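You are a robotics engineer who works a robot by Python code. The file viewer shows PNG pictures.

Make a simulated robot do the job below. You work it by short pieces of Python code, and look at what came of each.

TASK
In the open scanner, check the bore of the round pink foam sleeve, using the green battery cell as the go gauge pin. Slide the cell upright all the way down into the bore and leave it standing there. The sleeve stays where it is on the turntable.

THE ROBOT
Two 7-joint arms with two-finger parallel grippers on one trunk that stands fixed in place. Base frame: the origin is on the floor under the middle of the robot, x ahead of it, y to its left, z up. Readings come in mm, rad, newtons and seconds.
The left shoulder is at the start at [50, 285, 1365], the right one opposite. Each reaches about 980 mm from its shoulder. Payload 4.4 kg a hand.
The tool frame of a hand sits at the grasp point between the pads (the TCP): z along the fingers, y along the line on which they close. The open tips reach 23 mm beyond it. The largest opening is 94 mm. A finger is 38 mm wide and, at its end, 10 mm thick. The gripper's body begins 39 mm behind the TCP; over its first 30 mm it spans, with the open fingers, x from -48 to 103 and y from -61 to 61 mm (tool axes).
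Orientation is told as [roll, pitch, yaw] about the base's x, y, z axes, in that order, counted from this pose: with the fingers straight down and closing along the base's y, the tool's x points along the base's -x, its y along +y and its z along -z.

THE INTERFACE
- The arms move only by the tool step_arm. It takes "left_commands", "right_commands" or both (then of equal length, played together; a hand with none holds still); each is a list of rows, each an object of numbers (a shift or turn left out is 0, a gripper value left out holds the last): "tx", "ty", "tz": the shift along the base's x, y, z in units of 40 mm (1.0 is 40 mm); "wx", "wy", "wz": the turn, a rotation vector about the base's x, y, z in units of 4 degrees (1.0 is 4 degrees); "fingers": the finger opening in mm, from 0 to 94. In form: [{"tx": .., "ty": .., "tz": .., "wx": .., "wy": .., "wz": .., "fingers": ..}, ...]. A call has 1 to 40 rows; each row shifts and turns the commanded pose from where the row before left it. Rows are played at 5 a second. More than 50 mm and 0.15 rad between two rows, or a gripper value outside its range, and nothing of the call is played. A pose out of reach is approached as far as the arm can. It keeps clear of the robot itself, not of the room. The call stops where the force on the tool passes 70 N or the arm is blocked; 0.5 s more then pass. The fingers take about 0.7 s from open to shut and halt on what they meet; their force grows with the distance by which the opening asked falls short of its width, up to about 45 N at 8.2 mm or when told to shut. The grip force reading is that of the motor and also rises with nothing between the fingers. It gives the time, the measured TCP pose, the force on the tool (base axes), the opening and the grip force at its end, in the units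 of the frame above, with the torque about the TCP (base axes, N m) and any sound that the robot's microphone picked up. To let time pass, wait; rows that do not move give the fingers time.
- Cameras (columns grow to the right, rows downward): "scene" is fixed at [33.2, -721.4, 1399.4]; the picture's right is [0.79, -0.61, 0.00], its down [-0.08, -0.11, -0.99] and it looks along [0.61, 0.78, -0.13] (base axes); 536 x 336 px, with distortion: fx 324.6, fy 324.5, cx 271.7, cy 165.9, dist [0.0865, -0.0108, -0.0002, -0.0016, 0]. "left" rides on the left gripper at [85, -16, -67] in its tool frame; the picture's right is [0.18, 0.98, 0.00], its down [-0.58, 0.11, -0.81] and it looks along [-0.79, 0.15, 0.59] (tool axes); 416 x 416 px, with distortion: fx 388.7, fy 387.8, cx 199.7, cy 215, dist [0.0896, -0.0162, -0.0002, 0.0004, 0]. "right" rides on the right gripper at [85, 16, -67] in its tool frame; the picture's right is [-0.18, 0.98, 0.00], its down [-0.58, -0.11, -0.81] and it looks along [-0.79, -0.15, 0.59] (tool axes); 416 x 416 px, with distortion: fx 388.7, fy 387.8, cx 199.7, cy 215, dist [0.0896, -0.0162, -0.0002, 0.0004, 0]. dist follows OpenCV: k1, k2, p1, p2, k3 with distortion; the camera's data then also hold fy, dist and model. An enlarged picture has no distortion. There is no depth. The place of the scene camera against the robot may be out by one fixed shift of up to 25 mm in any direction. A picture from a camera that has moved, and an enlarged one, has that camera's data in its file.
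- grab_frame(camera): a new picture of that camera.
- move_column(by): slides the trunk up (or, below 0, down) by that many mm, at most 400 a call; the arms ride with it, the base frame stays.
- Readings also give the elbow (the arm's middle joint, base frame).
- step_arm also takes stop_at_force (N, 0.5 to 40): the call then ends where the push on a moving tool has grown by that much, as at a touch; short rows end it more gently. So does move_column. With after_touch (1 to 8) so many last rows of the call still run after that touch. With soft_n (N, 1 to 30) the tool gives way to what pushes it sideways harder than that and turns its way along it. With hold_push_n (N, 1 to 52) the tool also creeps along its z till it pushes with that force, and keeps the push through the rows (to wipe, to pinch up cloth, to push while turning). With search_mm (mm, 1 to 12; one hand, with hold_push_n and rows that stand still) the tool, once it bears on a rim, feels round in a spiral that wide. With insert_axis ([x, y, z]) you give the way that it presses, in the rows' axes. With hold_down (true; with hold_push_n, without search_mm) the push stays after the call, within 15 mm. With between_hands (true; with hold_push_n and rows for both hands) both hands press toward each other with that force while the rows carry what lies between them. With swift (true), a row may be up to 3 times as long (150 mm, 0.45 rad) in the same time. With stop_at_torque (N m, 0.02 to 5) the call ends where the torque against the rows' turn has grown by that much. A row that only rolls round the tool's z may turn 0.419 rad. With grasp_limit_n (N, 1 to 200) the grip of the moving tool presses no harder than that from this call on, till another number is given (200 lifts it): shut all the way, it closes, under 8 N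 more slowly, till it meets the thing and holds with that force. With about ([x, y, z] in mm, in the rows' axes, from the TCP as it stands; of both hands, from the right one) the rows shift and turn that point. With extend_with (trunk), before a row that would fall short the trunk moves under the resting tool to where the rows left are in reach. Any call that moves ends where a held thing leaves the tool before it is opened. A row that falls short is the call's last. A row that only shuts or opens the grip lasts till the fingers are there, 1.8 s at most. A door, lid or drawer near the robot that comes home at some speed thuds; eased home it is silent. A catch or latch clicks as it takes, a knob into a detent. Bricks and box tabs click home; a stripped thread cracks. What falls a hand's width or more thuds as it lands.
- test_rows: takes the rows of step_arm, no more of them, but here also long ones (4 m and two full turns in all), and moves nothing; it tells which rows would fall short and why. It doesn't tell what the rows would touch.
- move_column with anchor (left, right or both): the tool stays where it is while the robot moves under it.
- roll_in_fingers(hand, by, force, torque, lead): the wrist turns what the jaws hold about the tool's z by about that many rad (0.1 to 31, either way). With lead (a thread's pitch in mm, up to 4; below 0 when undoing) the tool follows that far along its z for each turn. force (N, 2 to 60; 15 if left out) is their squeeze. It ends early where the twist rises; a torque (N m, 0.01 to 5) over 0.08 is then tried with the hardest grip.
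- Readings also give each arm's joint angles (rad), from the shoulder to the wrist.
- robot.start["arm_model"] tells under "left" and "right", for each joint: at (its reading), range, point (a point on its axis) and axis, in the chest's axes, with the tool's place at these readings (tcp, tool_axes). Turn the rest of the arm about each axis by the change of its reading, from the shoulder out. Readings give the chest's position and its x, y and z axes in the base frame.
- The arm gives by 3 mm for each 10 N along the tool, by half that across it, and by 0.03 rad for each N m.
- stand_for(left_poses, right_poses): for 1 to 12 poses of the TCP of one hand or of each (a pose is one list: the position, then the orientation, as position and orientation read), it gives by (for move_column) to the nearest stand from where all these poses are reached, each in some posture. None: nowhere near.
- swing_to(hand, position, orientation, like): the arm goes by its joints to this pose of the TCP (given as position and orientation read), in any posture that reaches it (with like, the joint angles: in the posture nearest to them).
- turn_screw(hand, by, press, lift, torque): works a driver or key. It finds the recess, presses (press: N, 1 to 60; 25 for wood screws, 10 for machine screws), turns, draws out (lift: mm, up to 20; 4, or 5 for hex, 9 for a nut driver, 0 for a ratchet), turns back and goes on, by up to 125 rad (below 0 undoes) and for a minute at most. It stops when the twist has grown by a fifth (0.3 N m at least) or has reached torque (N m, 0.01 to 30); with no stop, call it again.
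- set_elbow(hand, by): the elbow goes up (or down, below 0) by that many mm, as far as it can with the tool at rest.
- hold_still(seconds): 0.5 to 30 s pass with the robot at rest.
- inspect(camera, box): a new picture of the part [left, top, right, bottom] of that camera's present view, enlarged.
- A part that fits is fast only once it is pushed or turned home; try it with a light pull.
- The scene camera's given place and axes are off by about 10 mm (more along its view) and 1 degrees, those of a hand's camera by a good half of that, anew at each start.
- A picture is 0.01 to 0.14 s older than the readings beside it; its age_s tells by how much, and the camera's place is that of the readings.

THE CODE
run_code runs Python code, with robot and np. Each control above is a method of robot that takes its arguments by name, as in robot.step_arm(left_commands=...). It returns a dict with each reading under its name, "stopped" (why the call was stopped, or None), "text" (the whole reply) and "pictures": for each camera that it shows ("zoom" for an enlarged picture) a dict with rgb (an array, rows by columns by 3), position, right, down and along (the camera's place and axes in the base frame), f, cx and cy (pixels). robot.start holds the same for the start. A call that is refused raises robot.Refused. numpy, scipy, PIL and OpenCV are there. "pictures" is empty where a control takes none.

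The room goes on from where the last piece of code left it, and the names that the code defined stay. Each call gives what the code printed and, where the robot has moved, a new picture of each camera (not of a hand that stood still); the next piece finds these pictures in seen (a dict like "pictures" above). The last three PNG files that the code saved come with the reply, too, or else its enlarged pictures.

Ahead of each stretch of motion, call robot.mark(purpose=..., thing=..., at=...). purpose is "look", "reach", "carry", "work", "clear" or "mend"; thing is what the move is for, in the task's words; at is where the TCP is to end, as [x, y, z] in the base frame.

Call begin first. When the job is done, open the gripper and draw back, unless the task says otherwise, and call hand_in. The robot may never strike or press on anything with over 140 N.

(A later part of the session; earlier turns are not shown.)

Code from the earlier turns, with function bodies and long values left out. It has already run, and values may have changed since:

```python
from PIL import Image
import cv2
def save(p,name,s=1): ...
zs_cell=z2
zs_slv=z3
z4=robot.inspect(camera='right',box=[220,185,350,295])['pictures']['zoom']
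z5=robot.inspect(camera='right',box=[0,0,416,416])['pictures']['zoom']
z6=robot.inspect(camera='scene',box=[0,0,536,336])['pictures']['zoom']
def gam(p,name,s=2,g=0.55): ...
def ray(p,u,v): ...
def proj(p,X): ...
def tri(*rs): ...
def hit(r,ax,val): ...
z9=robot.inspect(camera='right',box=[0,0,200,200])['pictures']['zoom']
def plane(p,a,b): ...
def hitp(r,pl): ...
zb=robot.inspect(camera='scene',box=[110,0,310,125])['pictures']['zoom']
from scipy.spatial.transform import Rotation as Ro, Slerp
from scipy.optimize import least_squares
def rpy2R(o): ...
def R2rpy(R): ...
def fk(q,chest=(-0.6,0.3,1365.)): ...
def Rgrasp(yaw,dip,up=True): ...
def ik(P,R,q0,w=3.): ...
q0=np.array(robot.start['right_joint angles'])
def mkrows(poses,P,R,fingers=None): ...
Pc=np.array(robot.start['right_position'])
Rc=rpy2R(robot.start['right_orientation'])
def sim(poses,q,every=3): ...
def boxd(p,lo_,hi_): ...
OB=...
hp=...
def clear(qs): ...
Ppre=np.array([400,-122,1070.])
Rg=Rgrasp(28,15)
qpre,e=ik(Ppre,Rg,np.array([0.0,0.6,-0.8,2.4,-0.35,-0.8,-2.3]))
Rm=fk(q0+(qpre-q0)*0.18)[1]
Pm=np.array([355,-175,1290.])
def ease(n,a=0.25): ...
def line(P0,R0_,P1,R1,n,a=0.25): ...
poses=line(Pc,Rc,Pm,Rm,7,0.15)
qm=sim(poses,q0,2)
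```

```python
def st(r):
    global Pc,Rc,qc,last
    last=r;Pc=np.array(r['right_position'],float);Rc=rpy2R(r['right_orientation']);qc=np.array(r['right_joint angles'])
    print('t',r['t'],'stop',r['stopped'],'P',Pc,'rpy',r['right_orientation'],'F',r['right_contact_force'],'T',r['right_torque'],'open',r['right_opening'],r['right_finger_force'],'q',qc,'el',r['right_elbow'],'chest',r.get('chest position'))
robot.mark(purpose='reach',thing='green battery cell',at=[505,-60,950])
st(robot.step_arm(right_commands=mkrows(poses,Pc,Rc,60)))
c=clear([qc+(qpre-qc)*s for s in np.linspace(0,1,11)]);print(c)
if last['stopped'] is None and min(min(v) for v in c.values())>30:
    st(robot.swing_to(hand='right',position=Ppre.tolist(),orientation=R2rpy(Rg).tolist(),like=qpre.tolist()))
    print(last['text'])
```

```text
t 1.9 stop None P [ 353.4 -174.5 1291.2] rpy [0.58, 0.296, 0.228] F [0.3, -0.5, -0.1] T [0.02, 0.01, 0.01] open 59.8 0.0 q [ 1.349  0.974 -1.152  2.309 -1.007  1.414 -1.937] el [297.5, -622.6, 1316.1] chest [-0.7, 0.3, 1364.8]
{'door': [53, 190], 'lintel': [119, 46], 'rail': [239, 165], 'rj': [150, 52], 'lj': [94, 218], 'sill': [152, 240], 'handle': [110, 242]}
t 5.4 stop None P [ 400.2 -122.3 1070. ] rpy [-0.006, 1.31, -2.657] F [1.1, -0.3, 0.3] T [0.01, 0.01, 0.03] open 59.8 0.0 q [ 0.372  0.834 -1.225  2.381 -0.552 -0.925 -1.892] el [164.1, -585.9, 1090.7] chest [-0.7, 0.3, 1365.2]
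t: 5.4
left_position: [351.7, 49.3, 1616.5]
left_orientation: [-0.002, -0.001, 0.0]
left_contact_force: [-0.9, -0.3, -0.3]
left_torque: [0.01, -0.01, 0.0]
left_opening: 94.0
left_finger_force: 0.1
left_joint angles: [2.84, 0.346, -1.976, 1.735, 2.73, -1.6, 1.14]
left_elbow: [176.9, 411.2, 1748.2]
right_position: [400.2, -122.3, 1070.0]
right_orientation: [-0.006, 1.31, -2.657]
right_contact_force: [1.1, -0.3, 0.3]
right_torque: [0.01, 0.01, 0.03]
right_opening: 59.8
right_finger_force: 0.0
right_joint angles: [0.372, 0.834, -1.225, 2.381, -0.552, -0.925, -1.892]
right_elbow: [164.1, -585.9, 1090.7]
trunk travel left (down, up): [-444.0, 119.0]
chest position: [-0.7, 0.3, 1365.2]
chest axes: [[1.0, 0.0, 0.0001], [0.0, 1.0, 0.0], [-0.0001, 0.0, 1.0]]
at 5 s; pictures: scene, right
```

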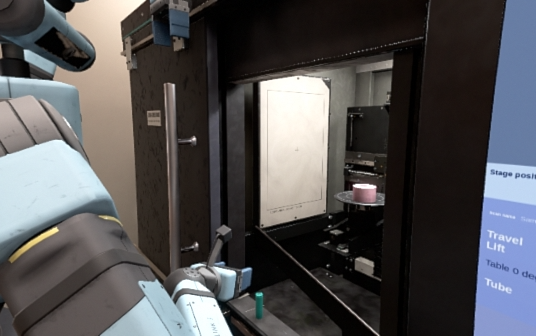

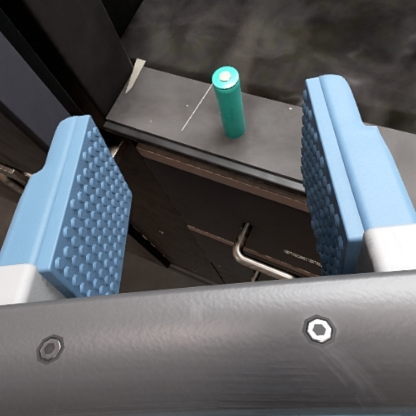

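```python
S1=dict(seen);P1,R1=Pc.copy(),Rc.copy()
h1=robot.inspect(camera='right',box=[185,58,275,148])['pictures']['zoom']
h1f=robot.inspect(camera='right',box=[0,0,416,416])['pictures']['zoom']
s1=robot.inspect(camera='scene',box=[150,215,330,330])['pictures']['zoom']
for z in (h1,h1f,s1): print({a:b for a,b in z.items() if a!='rgb'})
print(Rc.T@(h1['position']-Pc), Rc.T@h1['along'],Rc.T@h1['right'])
save(h1,'a.png',2);save(h1f,'b.png',2);gam(s1,'c.png',2,0.7)
X,e=tri(ray(S1['right'],225.5,77),ray(zs_cell,235.5,106));print(X,e)
```

```text
{'position': array([ 369.1, -157.1, 1170.4]), 'right': array([ 0.419, -0.89 , -0.179]), 'down': array([-0.872, -0.339, -0.353]), 'along': array([ 0.254,  0.305, -0.918]), 'f': 1806.7, 'cx': 67.9, 'cy': 723.8, 'age_s': 0.031}
{'position': array([ 369.1, -157.1, 1170.4]), 'right': array([ 0.419, -0.89 , -0.179]), 'down': array([-0.872, -0.339, -0.353]), 'along': array([ 0.254,  0.305, -0.918]), 'f': 396.9, 'cx': 200.1, 'cy': 214.5, 'age_s': 0.031}
{'position': array([  33.2, -721.4, 1399.4]), 'right': array([ 0.79 , -0.613,  0.   ]), 'down': array([-0.082, -0.105, -0.991]), 'along': array([ 0.607,  0.783, -0.133]), 'f': 958.9, 'cx': 359.2, 'cy': -143.1, 'age_s': 0.017}
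[ 85.729  15.896 -68.237] [-0.793 -0.148  0.592] [-0.185  0.983 -0.002]
[516.831 -57.269 951.385] [np.float64(10.205582165750574), np.float64(10.205582165750572)]
at 5 s; pictures: a.png, b.png, c.png
```

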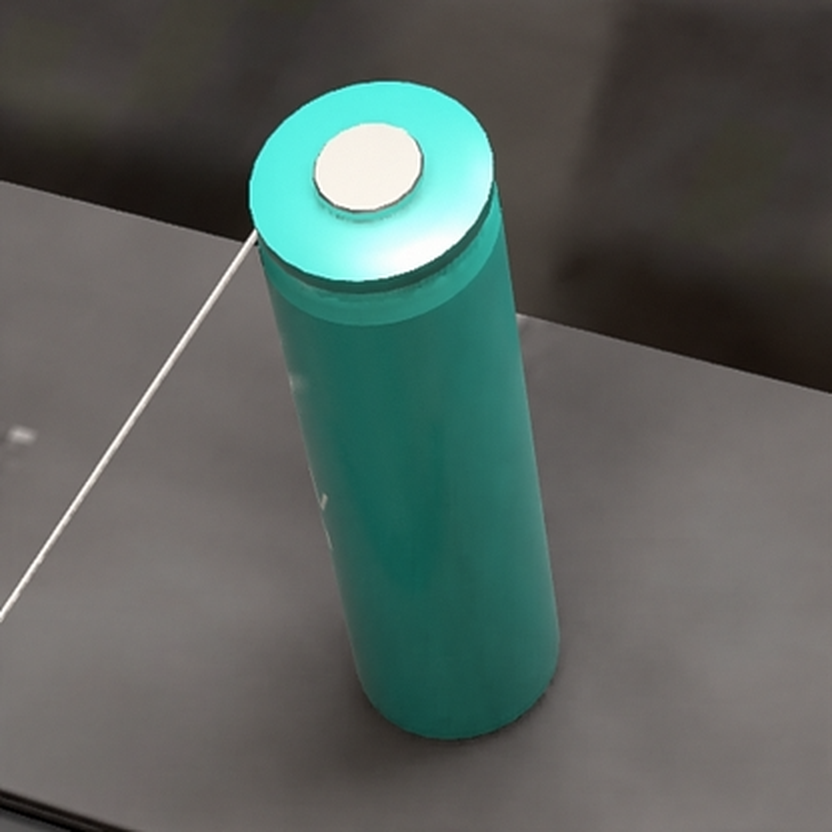

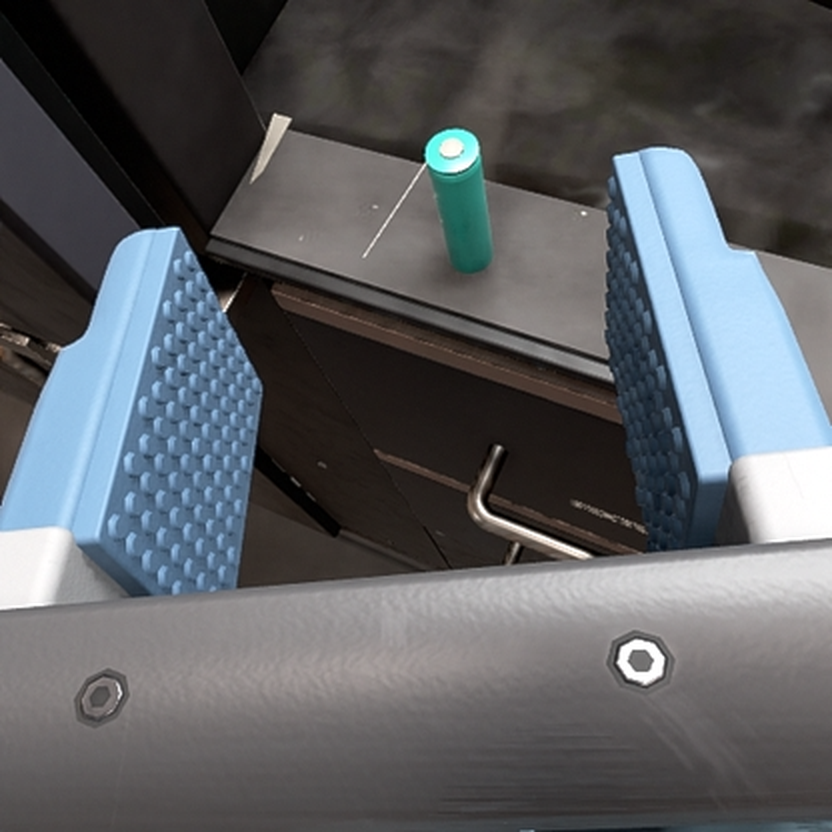

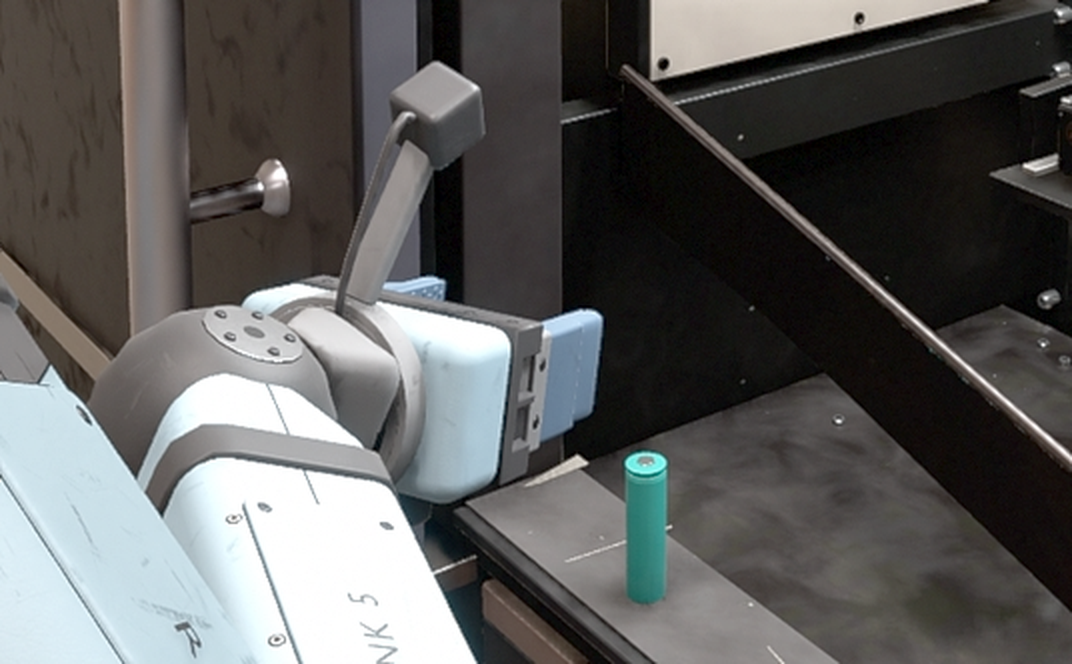

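```python
fl=robot.inspect(camera='right',box=[50,100,150,200])['pictures']['zoom']
fr=robot.inspect(camera='right',box=[270,65,380,175])['pictures']['zoom']
from PIL import ImageDraw
def ov(p,pts,name,s=2,g=1,col='red',r=2):
    a=(255*(p['rgb']/255.)**g).astype(np.uint8)
    im=Image.fromarray(a); im=im.resize((int(im.width*s),int(im.height*s)),Image.LANCZOS);d=ImageDraw.Draw(im)
    for u,v in (proj(p,pts)+.5)*s-.5: d.ellipse([u-r,v-r,u+r,v+r],fill=col)
    im.save(name)
def fpts(o): return np.array([[x,y*o/2,23] for y in (-1,1) for x in (19,-19)])
W=P1+fpts(59.8)@R1.T
ov(fl,W,'a.png');ov(fr,W,'b.png')
P0=np.array(robot.start['right_position']);R00=rpy2R(robot.start['right_orientation'])
ov(z5,P0+fpts(94)@R00.T,'c.png',g=0.6)
print(R00.T@(z5['position']-P0))
```

```text
[ 83.816  16.554 -68.867]
at 5 s; pictures: a.png, b.png, c.png
```

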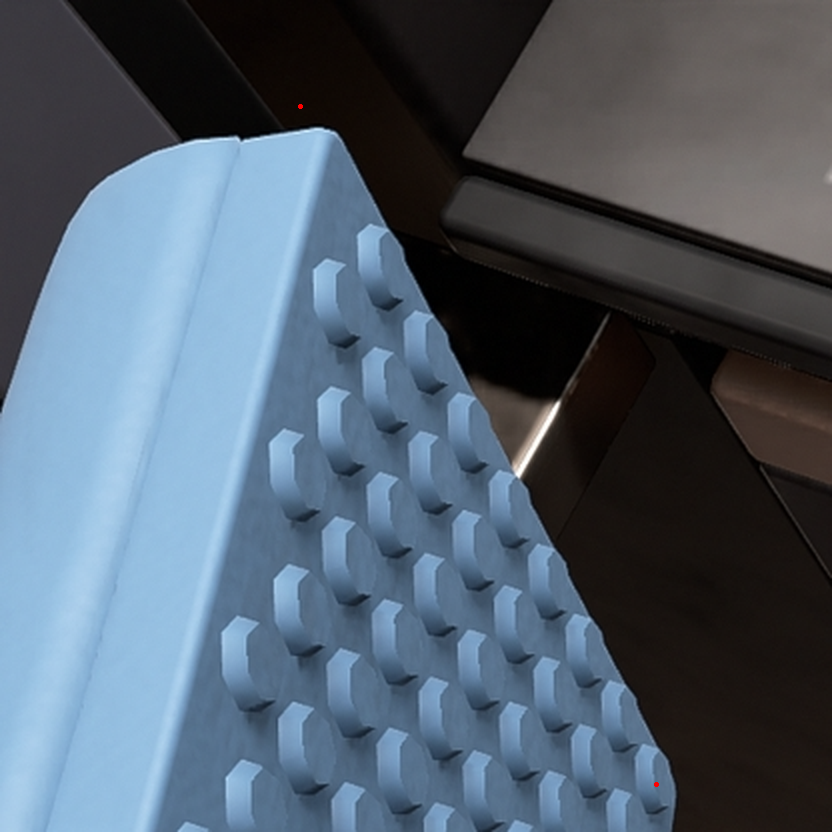

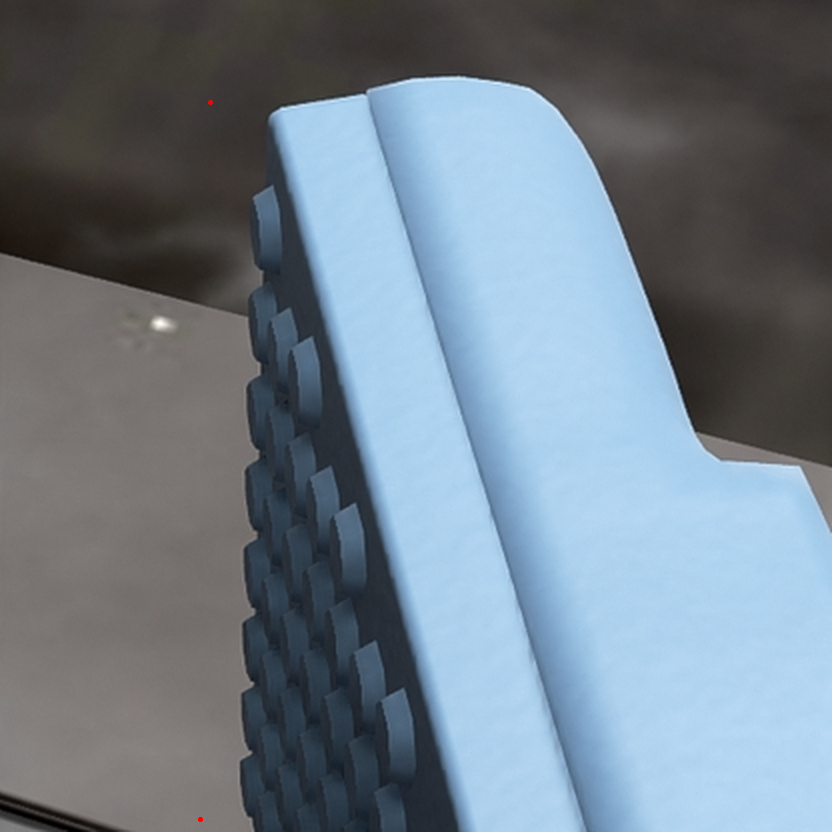

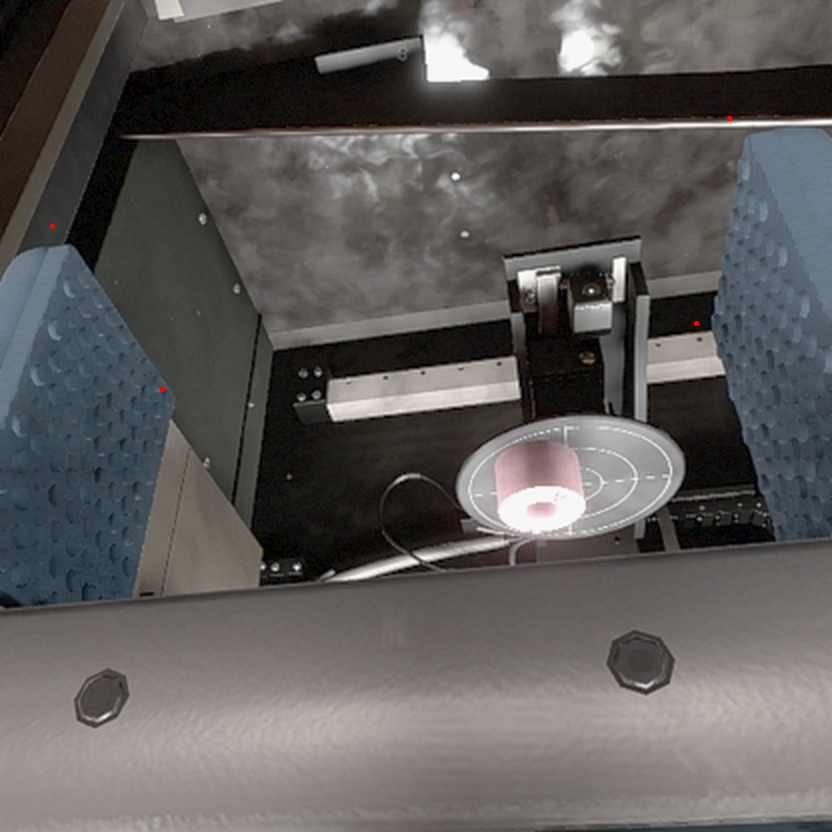

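```python
def corr(p,c):
    q={k:v for k,v in p.items()}
    Rk=np.c_[p['right'],p['down'],p['along']]
    U,_,Vt=np.linalg.svd(Rk);Rk=U@Vt
    Rn=Rk@Ro.from_rotvec(c[3:6]).as_matrix()
    q['position']=np.array(p['position'])+Rk@c[:3];q['right'],q['down'],q['along']=Rn.T
    return q
CT=np.array([85,16,-67.5]);CR=R1.T@np.c_[h1['right'],h1['down'],h1['along']]
def intool(p):
    q=dict(p);q['position']=CT;q['right'],q['down'],q['along']=CR.T;return q
def px(u,v,s=2): return np.array([(u+.5)/s-.5,(v+.5)/s-.5])
fobs=[(fl,59.8,19,-1,(332,125)),(fl,59.8,-19,-1,(676,788)),(fr,59.8,19,1,(271,108)),(z5,94,19,-1,(71,243)),(z5,94,-19,-1,(175,402)),(z5,94,19,1,(748,130)),(z5,94,-19,1,(714,326))]
def fres(c,extra):
    r=[]
    for p,o,x,sy,uv in fobs:
        X=[x+np.sign(x)*extra[1],sy*(o/2+extra[0]),23+extra[2]]
        r+=list((proj(corr(intool(p),c),X)[0]-px(*uv))/p['f']/(0.002 if not(p is z5 and x<0 and sy>0) else 0.01))
    return np.r_[r,(extra[0]-0.4)/0.5,extra[1]/0.5,extra[2]/0.5]
s=least_squares(lambda v:np.r_[fres(v[:6],v[6:]),v[:3]/4,v[3:6]/0.008],np.zeros(9));print(s.x,s.fun)
cal=s.x[:6]
def cellmask(p):
    a=p['rgb'].astype(int);m=((a[...,1]-a[...,0]>18)&(a[...,1]-a[...,2]>-8)).astype(np.uint8)
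    n,l,stt,_=cv2.connectedComponentsWithStats(m);k=1+np.argmax(stt[1:,4]);return (l==k).astype(np.uint8)
def contour(m): return max(cv2.findContours(m,cv2.RETR_EXTERNAL,cv2.CHAIN_APPROX_NONE)[0],key=len)[:,0].astype(float)
th=np.linspace(0,2*np.pi,120,endpoint=False)
def circ(C,r,ax=(0,0,1)):
    ax=np.array(ax,float);ax/=np.linalg.norm(ax);e1=np.cross([0,1,0],ax);e1/=np.linalg.norm(e1);e2=np.cross(ax,e1)
    return np.array(C)+r*(np.outer(np.cos(th),e1)+np.outer(np.sin(th),e2))
from scipy.spatial import ConvexHull
def sdist(uv,pts):
    E=ConvexHull(uv).equations;return (pts@E[:,:2].T+E[:,2]).max(1)
def cylres(p,pts,top,r,L,ax=(0,0,1)):
    ax=np.array(ax,float);ax/=np.linalg.norm(ax)
    return sdist(proj(p,np.r_[circ(top,r,ax),circ(np.array(top)-L*ax,r,ax)]),pts)+0.5
c1=contour(cellmask(h1));cs=contour(cellmask(zs_cell))
for cc in (np.zeros(6),cal):
    s=least_squares(lambda v:cylres(corr(h1,cc),c1,v[:3],9.15,v[3]),[517,-57,951,65],loss='soft_l1');print(s.x,np.std(s.fun))
s=least_squares(lambda v:cylres(zs_cell,cs,v[:3],9.15,v[3]),[517,-57,951,65],loss='soft_l1');print(s.x,np.std(s.fun))
```

```text
[-1.91   0.667 -1.203  0.004 -0.001  0.006  0.676 -0.192  0.019] [ 0.122 -0.44   0.748  0.391 -0.123 -1.075 -0.82   0.615  0.197 -0.913
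  0.061  1.189 -0.159  0.543  0.553 -0.384  0.039 -0.478  0.167 -0.301
  0.558 -0.093  0.778]
[527.286 -58.731 953.716  63.583] 1.152142809989969
[526.661 -57.611 955.548  63.328] 0.9697191866432042
[493.038 -75.669 961.411  61.572] 0.45574618814010615
at 5 s; pictures: none, as the robot has not moved
```

```python
Rg=Rgrasp(28,10)
Pa=np.array([526,-57.6,957.])-54*Rg[:,2]
Pcmd,Rcmd=Ppre.copy(),Rgrasp(28,15)
poses=line(Pcmd,Rcmd,Pa,Rg,7,0.3)
sim(poses,qc,7)
rows=mkrows(poses,Pcmd,Rcmd,np.linspace(57,46,7)*0+48)
print(robot.test_rows(right_commands=rows)['text'])
robot.mark(purpose='reach',thing='green battery cell',at=[524,-59,956])
st(robot.step_arm(right_commands=rows));Pcmd,Rcmd=Pa.copy(),Rg.copy();print(Pa)
```

```text
6 [479. -83. 966.] [ 0.87  0.46 -0.17] [ 0.34  0.64 -1.19  1.97 -0.83 -0.68 -1.68] 0.0 el [ 173. -520. 1039.] wr [ 338. -157.  995.] cam [ 441. -121. 1062.]
every row is in reach
t 7.2 stop None P [478.8 -82.1 967.7] rpy [-0.015, 1.394, -2.668] F [0.7, 0.1, 0.0] T [-0.02, -0.03, -0.04] open 48.0 0.0 q [ 0.337  0.635 -1.183  1.972 -0.826 -0.682 -1.682] el [174.3, -516.0, 1038.7] chest [-0.7, 0.3, 1365.2]
[479.045 -82.566 966.377]
at 7 s; pictures: scene, right
```

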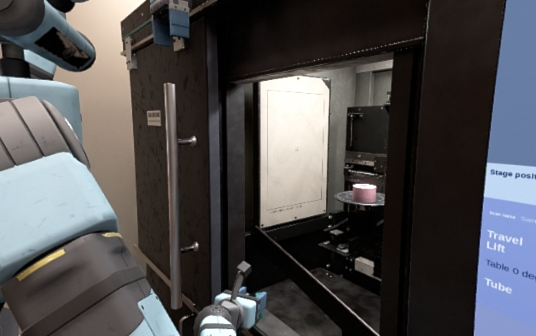

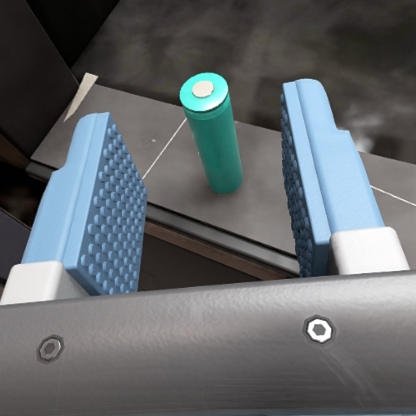

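```python
S2=dict(seen);P2,R2=Pc.copy(),Rc.copy()
h2=robot.inspect(camera='right',box=[140,62,280,202])['pictures']['zoom']
h2f=robot.inspect(camera='right',box=[0,0,416,416])['pictures']['zoom']
print(Rc.T@(h2['position']-Pc), Rc.T@h2['along'],Rc.T@h2['right'])
c2=contour(cellmask(h2))
for cc in (np.zeros(6),cal):
    s=least_squares(lambda v:cylres(corr(h2,cc),c2,v[:3],9.15,v[3]),[517,-57,951,65],loss='soft_l1');print(s.x,np.std(s.fun))
    s=least_squares(lambda v:np.r_[cylres(corr(h2,cc),c2,v[:3],v[4],v[3]),cylres(corr(h1,cc),c1,v[:3],v[4],v[3])],[517,-57,951,65,9],loss='soft_l1');print(s.x,np.std(s.fun))
cellfit=s.x
ov(corr(h2,cal),np.r_[circ(s.x[:3],s.x[4]),circ(s.x[:3]-[0,0,s.x[3]],s.x[4])][::2],'a.png',r=1)
# sleeve shape from start views
def slvmask(p,wt=235):
    a=p['rgb'].astype(int);m=(((a[...,0]-a[...,1]>12)&(a[...,0]>50))|(a.min(2)>wt)).astype(np.uint8)
    m=cv2.morphologyEx(m,cv2.MORPH_CLOSE,np.ones((3,3)));m=cv2.morphologyEx(m,cv2.MORPH_OPEN,np.ones((7,7)))
    n,l,stt,_=cv2.connectedComponentsWithStats(m);k=1+np.argmax(stt[1:,4]);return (l==k).astype(np.uint8)
ps=np.array([px(*a) for a in [(170,372),(175,440),(181,515),(200,551),(250,574),(310,579),(380,567),(435,536),(457,495),(448,420),(437,345),(415,317),(370,297),(310,291),(240,303),(192,330)]])
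pb=np.array([px(*a) for a in [(267,514),(285,493),(322,484),(355,489),(370,505),(352,526),(315,534),(282,529)]])
z4c=corr(z4,cal)
def f(v):
    return np.r_[cylres(z4c,ps,[785,v[0],v[1]],v[2],v[3])-.5,sdist(proj(z4c,circ([785,v[0],v[1]],v[4])),pb)]
s=least_squares(f,[-184,1232,30,38,11]);print('sleeve',s.x,np.std(s.fun))
ov(z4c,np.r_[circ([785,*s.x[:2]],s.x[2]),circ([785,*s.x[:2]],s.x[4]),circ([785,s.x[0],s.x[1]-s.x[3]],s.x[2])][::2],'b.png',r=1)
s2=robot.inspect(camera='scene',box=[215,30,435,250])['pictures']['zoom'];gam(s2,'c.png')
```

```text
[ 86.507  15.772 -66.434] [-0.793 -0.149  0.591] [-0.183  0.983  0.002]
[528.915 -55.988 954.546  63.678] 1.1190691565916524
[516.909 -64.819 969.454  61.804   8.007] 5.4946734801019135
[527.747 -54.826 956.035  63.398] 0.8932839334701849
[514.773 -64.371 972.196  60.118   7.871] 5.295046476662937
sleeve [-189.837 1237.871   30.467   38.027   11.13 ] 0.6058128890551672
at 7 s; pictures: a.png, b.png, c.png
```

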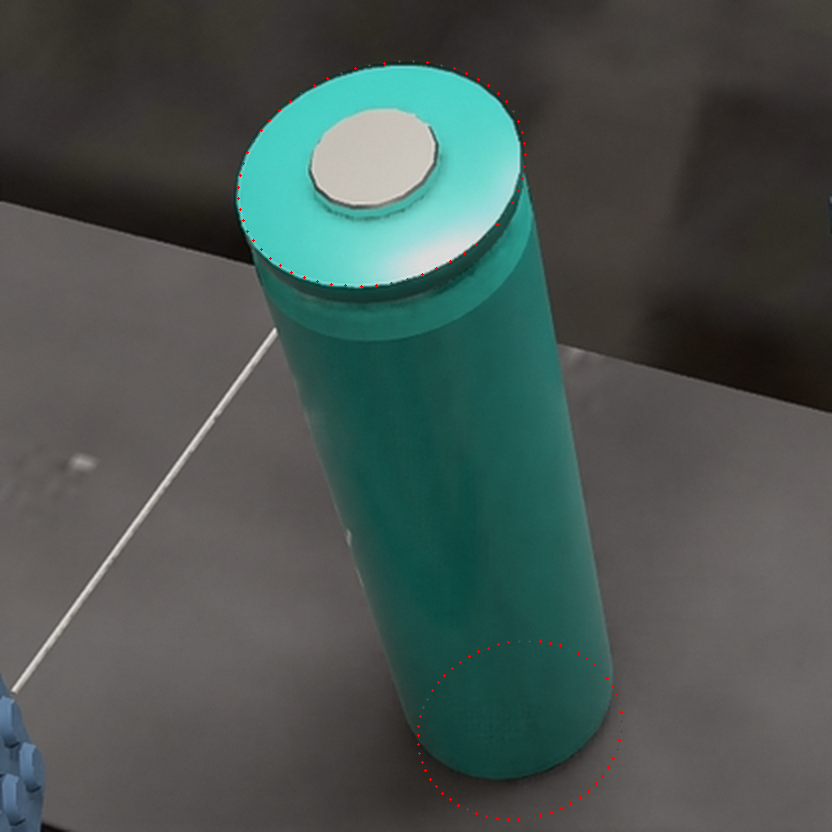

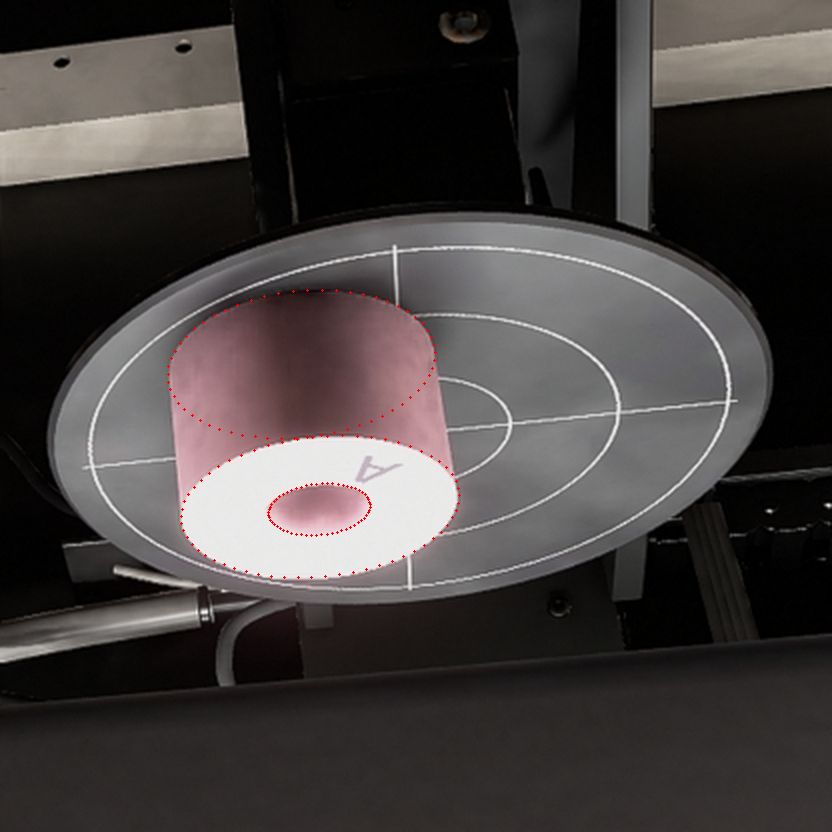

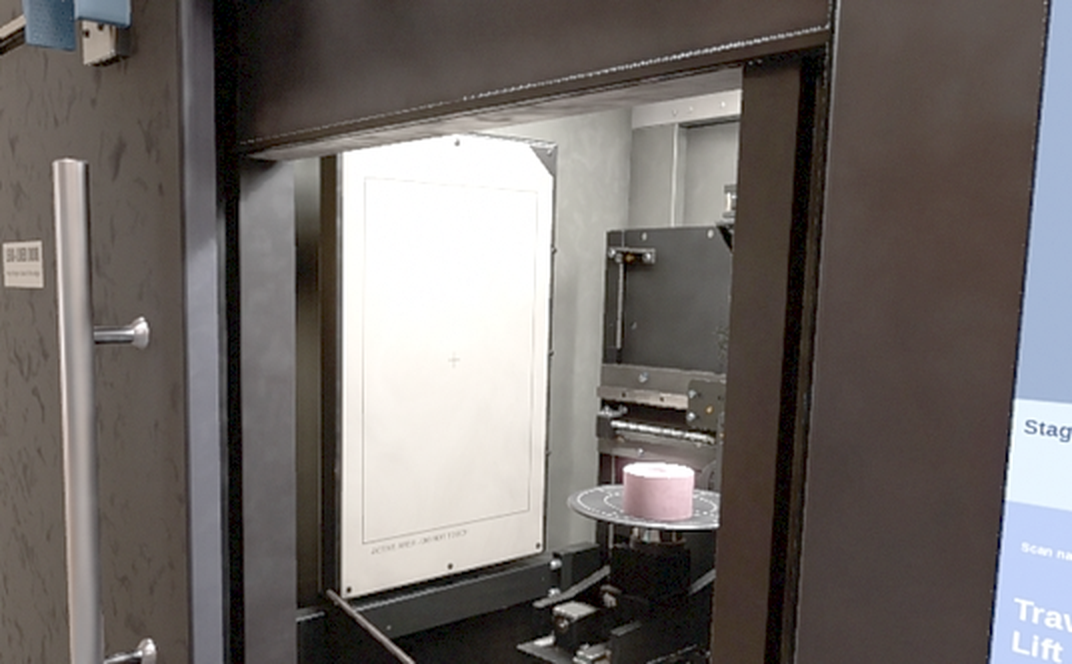

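```python
s=least_squares(lambda v:cylres(corr(h2,cal),c2,v[:3],9.15,v[3]),[517,-57,951,65],loss='soft_l1')
rel=s.x[:3]-h2['position']+Rcmd@CT
fw=np.array([np.cos(np.radians(28)),np.sin(np.radians(28)),0])
Pg=Pcmd+rel-2*fw+[0,0,2.5];print(Rcmd.T@rel,Pg)
robot.mark(purpose='reach',thing='green battery cell',at=Pg.tolist())
rows=mkrows(line(Pcmd,Rcmd,Pg,Rg,5,0.35),Pcmd,Rcmd,[48,44,40,36,32])
st(robot.step_arm(right_commands=rows));Pcmd=Pg.copy()
h3=robot.inspect(camera='right',box=[110,130,270,290])['pictures']['zoom']
c3=contour(cellmask(h3))
s=least_squares(lambda v:cylres(corr(h3,cal),c3,v[:3],9.15,v[3]),[527,-55,956,64],loss='soft_l1')
rel3=s.x[:3]-h3['position']+Rcmd@CT;print(s.x,np.std(s.fun),rel3,Rcmd.T@rel3)
t3=Rcmd.T@rel3
if last['stopped'] is None and abs(t3[1])<2 and abs(rel3[2]+2.5)<2 and abs(t3[2]-2)<5:
    st(robot.step_arm(right_commands=[{'fingers':0}],grasp_limit_n=25))
save(h3,'a.png',2)
```

```text
[-3.373 -1.113 55.935] [524.877 -56.937 955.842]
t 8.7 stop None P [525.1 -54.6 955.8] rpy [-0.013, 1.396, -2.668] F [0.5, -0.9, 0.2] T [0.0, 0.02, 0.03] open 31.7 0.1 q [ 0.405  0.543 -1.18   1.838 -0.794 -0.639 -1.686] el [201.8, -485.9, 1026.6] chest [-0.7, 0.3, 1365.2]
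[530.935 -52.687 948.307  69.137] 9.711754608419271 [ 5.185  4.808 -8.363] [-7.049 -1.811  8.184]
at 9 s; pictures: scene, right, a.png
```

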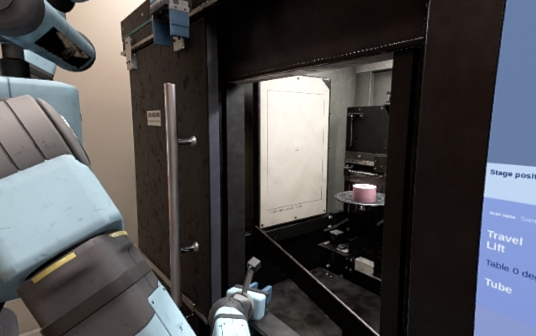

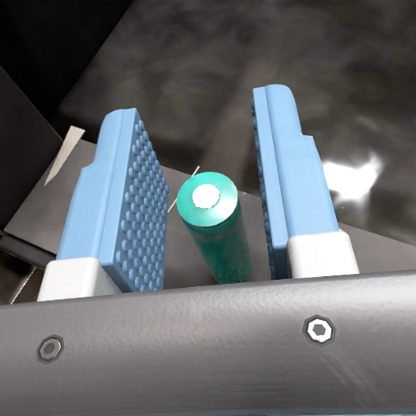

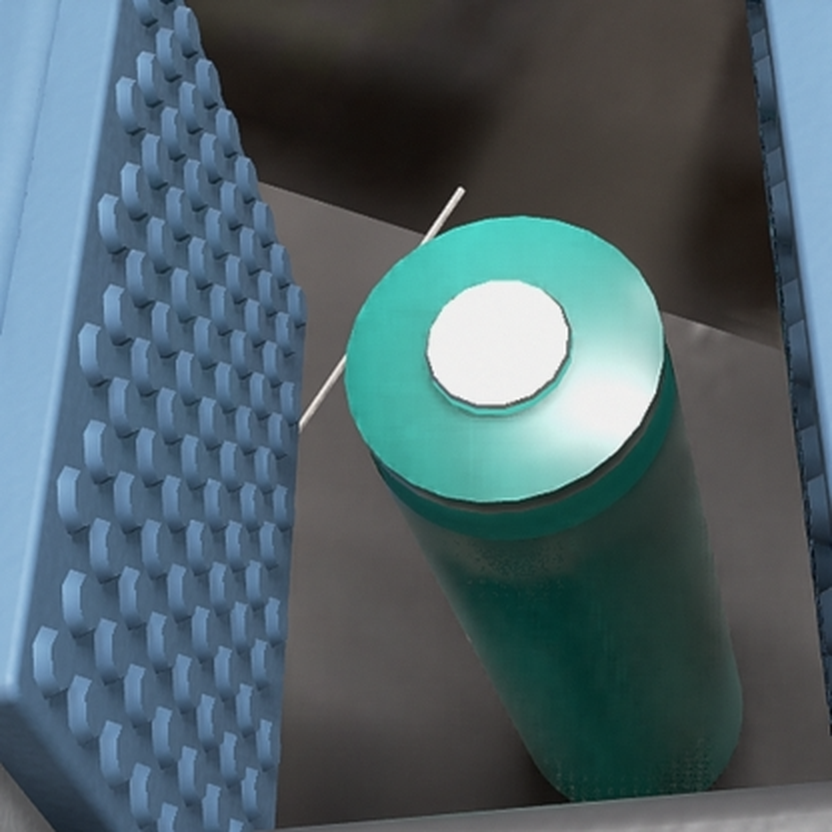

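```python
P3,R3=Pc.copy(),Rc.copy()
top3=np.array([px(*a) for a in [(345,375),(362,305),(420,246),(475,221),(525,215),(590,233),(643,277),(664,338),(648,410),(590,470),(500,503),(420,488),(368,442)]])
side3=np.array([px(*a) for a in [(400,508),(435,575),(470,642),(505,710),(541,775),(678,385),(697,480),(720,590),(741,700),(738,750),(720,783)]])
top2=np.array([px(*a) for a in [(238,195),(258,135),(320,84),(400,65),(470,80),(510,118),(521,160),(500,220),(440,268),(360,287),(290,272),(250,237)]])
top1=np.array([px(*a) for a in [(249,200),(267,143),(320,97),(388,81),(445,93),(483,127),(494,165),(478,218),(425,265),(355,282),(295,267),(260,237)]])
for h,t in ((h1,top1),(h2,top2),(h3,top3)):
    s=least_squares(lambda v:sdist(proj(corr(h,cal),circ(v,9.0)),t),[527,-55,956]);print(s.x,np.std(s.fun))
h3t=corr(intool(h3),cal);up=Rcmd.T@[0,0,1]
s=least_squares(lambda v:np.r_[sdist(proj(h3t,circ(v[:3],v[4],up)),top3),cylres(h3t,side3,v[:3],9.15,v[3],up)-.5],[0,0,0,64,9]);print(s.x,s.fun)
print(Rc.T@(h3['position']-Pc), Rc.T@h3['along'],Rc.T@h3['right'])
```

```text
[523.201 -59.57  959.771] 0.3251007901329736
[526.302 -55.74  957.49 ] 0.35277787317094117
[527.342 -56.45  955.799] 0.46943505056789836
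[-0.91   0.064  2.526 64.818  9.047] [ 0.218  0.583 -0.277  0.246  0.465 -0.797 -0.381 -0.253 -0.086 -0.929
  0.811  0.799 -0.319 -0.496 -0.354 -0.212  0.163 -0.515  0.388  0.275
  0.634  0.029  0.113 -0.05 ]
[ 85.753  18.763 -68.41 ] [-0.793 -0.149  0.59 ] [-0.185  0.983  0.   ]
at 9 s; pictures: none, as the robot has not moved
```

```python
cell_t0=s.x.copy();up_t0=up.copy()
st(robot.step_arm(right_commands=[{'fingers':0}],grasp_limit_n=28))
h4=robot.inspect(camera='right',box=[110,130,270,290])['pictures']['zoom']
save(h4,'a.png',2)
print(Rc.T@(h4['position']-Pc))
```

```text
t 9.6 stop None P [525.1 -54.5 955.8] rpy [-0.013, 1.396, -2.668] F [0.3, -0.9, 0.5] T [0.04, -0.03, 0.03] open 17.4 26.4 q [ 0.405  0.543 -1.18   1.838 -0.794 -0.639 -1.686] el [201.8, -485.9, 1026.6] chest [-0.6, 0.3, 1365.2]
[ 85.769  18.81  -68.323]
at 10 s; pictures: scene, right, a.png
```

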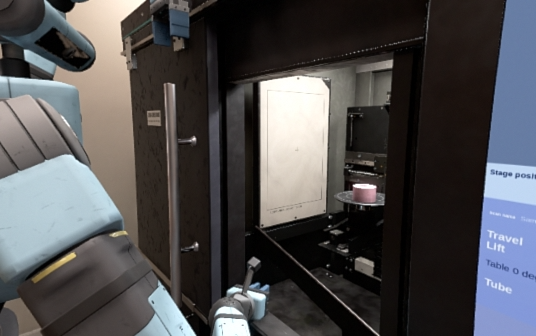

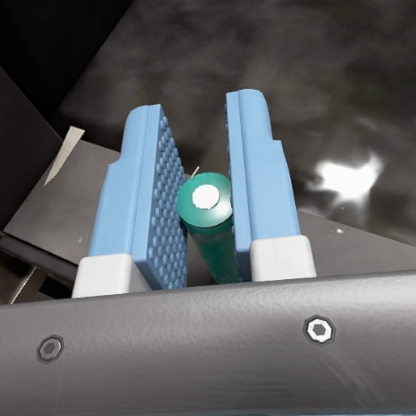

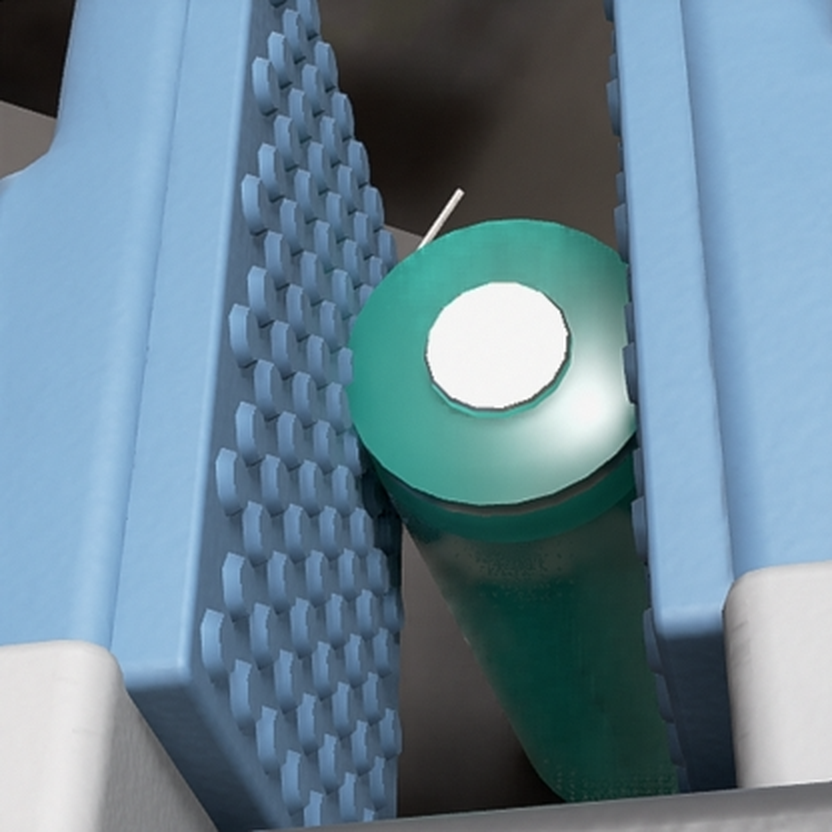

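```python
PL=np.array(robot.start['left_position']);RL=rpy2R(robot.start['left_orientation'])
sobs=[(zs_cell,[527.5,-55.5,955.5],(235.5,106),.002),(zs_cell,[527.5,-55.5,891.5],(236,232),.002),
      (s1,P1+R1@[19,-30.5,23],px(445,278),.002),(s1,P1+R1@[19,39,22],px(602,314),.003),(s1,P1+R1@[-19,39,22],px(594,412),.003),
      (zb,PL+RL@[19,47.5,23],px(245,238),.003),(zb,PL+RL@[-19,47.5,23],px(325,245),.003)]
def f(v):
    r=[]
    for p,X,uv,sg in sobs: r+=list((proj(corr(p,v[:6]),X)[0]-uv)/p['f']/sg)
    r+=list((proj(corr(zs_slv,v[:6]),v[6:])[0]-(267,116.5))/zs_slv['f']/.001)
    r+=list((proj(z4c,v[6:])[0]-(159,254.5))/z4['f']/.006)
    return np.r_[r,v[:3]/16,v[3:6]/.014]
s=least_squares(f,np.r_[np.zeros(6),785,-190,1237]);print(s.x,s.fun);scal=s.x[:6];SL=s.x[6:]
for a,b in [((152,20),(68,250)),((127,2),(18,262))]:
    plj=plane(corr(z9,cal),a,b);print('jamb',[hitp(ray(corr(z6,scal),u,250),plj) for u in (381,395)])
print('sill back edge',hit(ray(corr(h1f,cal),250,93),2,891.5),'front',hit(ray(corr(h1f,cal),200,155),2,891.5))
OB['rj']=([485,-1200,0],[570,-425,2000])
def bez(ctrl,n,a=0.25):
    from math import comb
    t=np.linspace(0,1,400)[:,None];k=len(ctrl)-1
    B=sum(comb(k,i)*t**i*(1-t)**(k-i)*np.array(c,float) for i,c in enumerate(ctrl))
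    L=np.r_[0,np.cumsum(np.linalg.norm(np.diff(B,axis=0),axis=1))];e=ease(n,a)
    return np.c_[[np.interp(e*L[-1],L,B[:,j]) for j in range(3)]].T,e
for yaw in (10,0):
    fw=np.array([np.cos(np.radians(yaw)),np.sin(np.radians(yaw)),0])
    Pv=SL-65*fw+[0,0,65+28]
    B,e=bez([Pcmd,Pcmd+[0,0,180],[520,-170,Pv[2]+5],Pv],20,0.25)
    poses=[(b,Rgrasp(28+(yaw-28)*np.clip((x-0.04)/0.8,0,1),10)) for b,x in zip(B,e)]
    q=qc.copy();qs=[]
    for p,r in poses: q,_=ik(p,r,q);qs.append(q)
    sim(poses,qc,4);print(clear(qs[3:]))
    print(robot.test_rows(right_commands=mkrows(poses,Pcmd,Rcmd))['text'])
```

```text
[   9.53    -0.76     1.806    0.012    0.007   -0.     786.403 -190.008
 1236.935] [ 0.065 -0.227  0.045 -0.26   0.566  0.677 -0.162 -0.428 -0.736  0.233
 -0.139 -0.591  0.18   0.406 -0.001  0.001 -0.002  0.006  0.596 -0.047
  0.113  0.874  0.488 -0.036]
jamb [array([ 526.721, -417.67 , 1184.269]), array([ 543.882, -433.626, 1185.075])]
jamb [array([ 511.043, -427.632, 1191.242]), array([ 526.446, -443.772, 1192.537])]
sill back edge [562.01 -55.97 891.5 ] front [493.42  -40.145 891.5  ]
3 [ 525.  -60. 1012.] [ 0.88  0.44 -0.17] [ 0.47  0.58 -1.19  1.96 -0.64 -0.75 -1.8 ] 0.0 el [ 222. -498. 1046.] wr [ 382. -131. 1040.] cam [ 486.  -97. 1107.]
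7 [ 532.  -89. 1140.] [ 0.92  0.35 -0.17] [ 0.63  0.64 -1.13  2.19 -0.34 -1.02 -1.96] 0.0 el [ 263. -519. 1089.] wr [ 383. -146. 1168.] cam [ 490. -122. 1235.]
11 [ 569. -141. 1259.] [ 0.95  0.25 -0.17] [ 0.84  0.7  -1.    2.26 -0.04 -1.18 -2.06] 0.0 el [ 305. -541. 1150.] wr [ 415. -181. 1287.] cam [ 524. -169. 1354.]
15 [ 668. -190. 1326.] [ 0.97  0.17 -0.17] [ 1.01  0.7  -0.91  2.03  0.16 -1.1  -2.15] 0.0 el [ 337. -543. 1199.] wr [ 511. -217. 1354.] cam [ 620. -214. 1421.]
19 [ 722. -201. 1330.] [ 0.97  0.17 -0.17] [ 1.06  0.67 -0.92  1.87  0.21 -1.   -2.19] 0.0 el [ 351. -532. 1208.] wr [ 565. -229. 1358.] cam [ 675. -226. 1425.]
{'door': [53, 109], 'lintel': [66, 86], 'rail': [224, 232], 'rj': [153, -7], 'lj': [36, 139], 'sill': [76, 111], 'handle': [148, 171]}
every row is in reach
3 [ 525.  -60. 1011.] [ 0.89  0.43 -0.17] [ 0.47  0.57 -1.19  1.96 -0.64 -0.77 -1.8 ] 0.0 el [ 220. -496. 1044.] wr [ 381. -129. 1039.] cam [ 486.  -97. 1107.]
7 [ 532.  -89. 1139.] [ 0.94  0.28 -0.17] [ 0.6   0.59 -1.11  2.19 -0.39 -1.09 -1.97] 0.0 el [ 260. -505. 1075.] wr [ 379. -134. 1167.] cam [ 487. -118. 1234.]
11 [ 568. -137. 1258.] [ 0.98  0.12 -0.17] [ 0.79  0.6  -0.96  2.25 -0.14 -1.33 -2.08] 0.0 el [ 310. -509. 1123.] wr [ 410. -157. 1286.] cam [ 520. -160. 1353.]
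15 [ 667. -181. 1326.] [ 0.98  0.   -0.17] [ 0.96  0.58 -0.86  2.02  0.   -1.31 -2.15] 0.0 el [ 352. -501. 1169.] wr [ 507. -181. 1354.] cam [ 616. -197. 1421.]
19 [ 721. -190. 1330.] [ 0.98  0.   -0.17] [ 1.01  0.55 -0.85  1.86  0.03 -1.2  -2.18] 0.0 el [ 366. -491. 1180.] wr [ 562. -190. 1358.] cam [ 670. -206. 1425.]
{'door': [52, 106], 'lintel': [66, 86], 'rail': [223, 232], 'rj': [178, 9], 'lj': [36, 138], 'sill': [75, 111], 'handle': [146, 168]}
every row is in reach
at 10 s; pictures: scene
```

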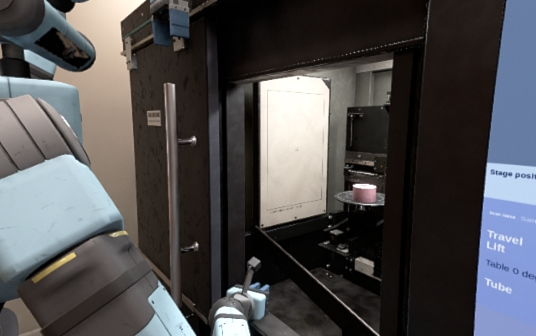

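```python
print(hit(ray(corr(z9,cal),152,20),2,891.5),hit(ray(corr(h1f,cal),105,118),2,891.5),hit(ray(corr(h1f,cal),133,68),2,891.5))
OB['rj']=([480,-1200,0],[570,-443,2000])
for yaw in (0,-10,-20,-30):
    fw=np.array([np.cos(np.radians(yaw)),np.sin(np.radians(yaw)),0])
    Pv=SL-65*fw+[0,0,65+28]
    B,e=bez([Pcmd,Pcmd+[0,0,180],[520,-110,Pv[2]+5],Pv],20,0.25)
    poses=[(b,Rgrasp(28+(yaw-28)*np.clip((x-0.1)/0.8,0,1),10)) for b,x in zip(B,e)]
    Rv=poses[-1][1]
    allp=poses+line(Pv,Rv,SL+[0,0,75],Rv,3)+line(SL+[0,0,75],Rv,SL+[0,0,27],Rv,3)
    q=qc.copy();qs=[]
    for p,r in allp: q,_=ik(p,r,q);qs.append(q)
    print(yaw,clear(qs[3:]),q,fk(q)[2][[3,5]].round().tolist())
    print(robot.test_rows(right_commands=mkrows(allp,Pcmd,Rcmd))['text'])
```

```text
[ 558.958 -448.771  891.5  ] [499.443  58.309 891.5  ] [556.775  59.601 891.5  ]
0 {'door': [52, 104], 'lintel': [65, 86], 'rail': [223, 232], 'rj': [197, 3], 'lj': [35, 134], 'sill': [76, 110], 'handle': [147, 166]} [ 0.978  0.491 -0.897  1.637 -0.058 -1.005 -2.123] [[370.0, -469.0, 1164.0], [627.0, -190.0, 1292.0]]
every row is in reach
-10 {'door': [52, 91], 'lintel': [64, 86], 'rail': [222, 232], 'rj': [225, 17], 'lj': [35, 111], 'sill': [75, 110], 'handle': [144, 155]} [ 0.958  0.413 -0.862  1.611 -0.201 -1.173 -2.084] [[377.0, -439.0, 1151.0], [629.0, -162.0, 1292.0]]
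every row is in reach
-20 {'door': [52, 71], 'lintel': [64, 86], 'rail': [222, 233], 'rj': [248, 31], 'lj': [35, 83], 'sill': [75, 110], 'handle': [138, 139]} [ 0.951  0.334 -0.836  1.564 -0.335 -1.325 -2.053] [[384.0, -408.0, 1143.0], [636.0, -135.0, 1292.0]]
every row is in reach
-30 {'door': [52, 47], 'lintel': [64, 87], 'rail': [222, 236], 'rj': [255, 46], 'lj': [35, 50], 'sill': [75, 110], 'handle': [133, 122]} [ 0.954  0.256 -0.813  1.498 -0.463 -1.463 -2.026] [[392.0, -377.0, 1139.0], [648.0, -110.0, 1292.0]]
every row is in reach
at 10 s; pictures: scene
```

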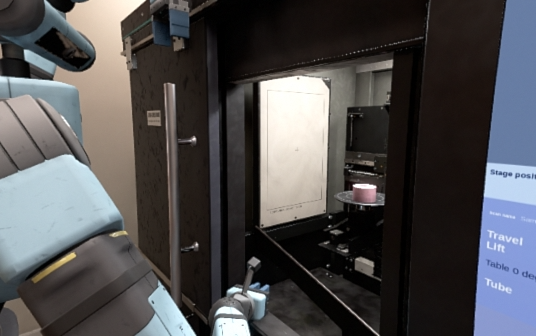

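```python
yaw=-24
fw=np.array([np.cos(np.radians(yaw)),np.sin(np.radians(yaw)),0])
Pv=SL-105*fw+[0,0,65+30]
B,e=bez([Pcmd,Pcmd+[0,0,200],[540,-105,Pv[2]+5],Pv],18,0.25)
poses=[(b,Rgrasp(28+(yaw-28)*np.clip((x-0.12)/0.88,0,1),10)) for b,x in zip(B,e)]
Rv=poses[-1][1]
q=qc.copy()
for i,(p,r) in enumerate(poses):
    q,_=ik(p,r,q);q2,_=ik(p,r,q+np.array([.3,.2,-.4,0,0,0,0]))
    if i%2: 
        c=clear([q]);print(i,p.round(),fk(q)[2][3].round(),c['rj'],c['lj'],c['door'],c['lintel'],'|',fk(q2)[2][3].round(),clear([q2])['rj'])
rows=mkrows(poses,Pcmd,Rcmd)
print(robot.test_rows(right_commands=rows)['text'])
```

```text
1 [525. -57. 973.] [ 209. -490. 1035.] [282, 168] [33, 139] [51, 109] [410, 452] | [ 266. -506. 1081.] [282, 130]
3 [ 526.  -59. 1019.] [ 227. -500. 1050.] [282, 155] [35, 139] [52, 108] [364, 407] | [ 281. -515. 1100.] [282, 118]
5 [ 529.  -64. 1088.] [ 247. -488. 1055.] [289, 150] [40, 127] [53, 93] [295, 341] | [ 303. -508. 1115.] [289, 107]
7 [ 536.  -73. 1156.] [ 275. -466. 1060.] [294, 136] [51, 115] [58, 79] [226, 274] | [ 327. -494. 1128.] [294, 89]
9 [ 552.  -87. 1222.] [ 310. -440. 1073.] [293, 111] [66, 99] [57, 66] [160, 207] | [ 354. -475. 1146.] [293, 67]
11 [ 581. -105. 1282.] [ 347. -416. 1098.] [278, 80] [71, 80] [69, 59] [101, 141] | [ 380. -458. 1170.] [278, 43]
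13 [ 632. -128. 1322.] [ 377. -401. 1128.] [261, 56] [79, 68] [118, 62] [60, 94] | [ 399. -445. 1196.] [261, 24]
15 [ 674. -143. 1332.] [ 390. -391. 1143.] [259, 48] [94, 68] [166, 81] [62, 85] | [ 409. -435. 1208.] [259, 16]
17 [ 690. -147. 1332.] [ 395. -387. 1148.] [261, 46] [105, 67] [185, 92] [72, 84] | [ 413. -430. 1211.] [261, 13]
every row is in reach
at 10 s; pictures: scene
```

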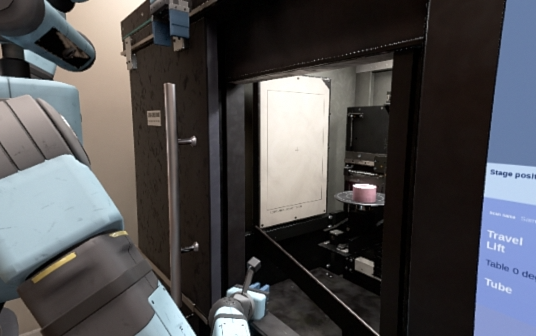

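```python
robot.mark(purpose='carry',thing='green battery cell',at=(SL+[0,0,72]).tolist())
st(robot.step_arm(right_commands=rows));Pcmd,Rcmd=Pv.copy(),Rv.copy()
print(Pcmd,R2rpy(Rcmd),clear([qc]))
```

```text
t 13.5 stop None P [ 690.  -148.4 1332. ] rpy [-0.002, 1.396, 2.717] F [0.0, -0.3, -1.0] T [-0.06, -0.02, 0.01] open 17.4 26.6 q [ 0.977  0.283 -0.846  1.82  -0.382 -1.679 -2.147] el [395.4, -387.3, 1147.9] chest [-0.3, -0.2, 1364.6]
[ 690.481 -147.3   1331.935] [-0.     1.396  2.723] {'door': [185, 92], 'lintel': [72, 84], 'rail': [231, 232], 'rj': [259, 46], 'lj': [106, 68], 'sill': [396, 207], 'handle': [287, 194]}
at 14 s; pictures: scene, right
```

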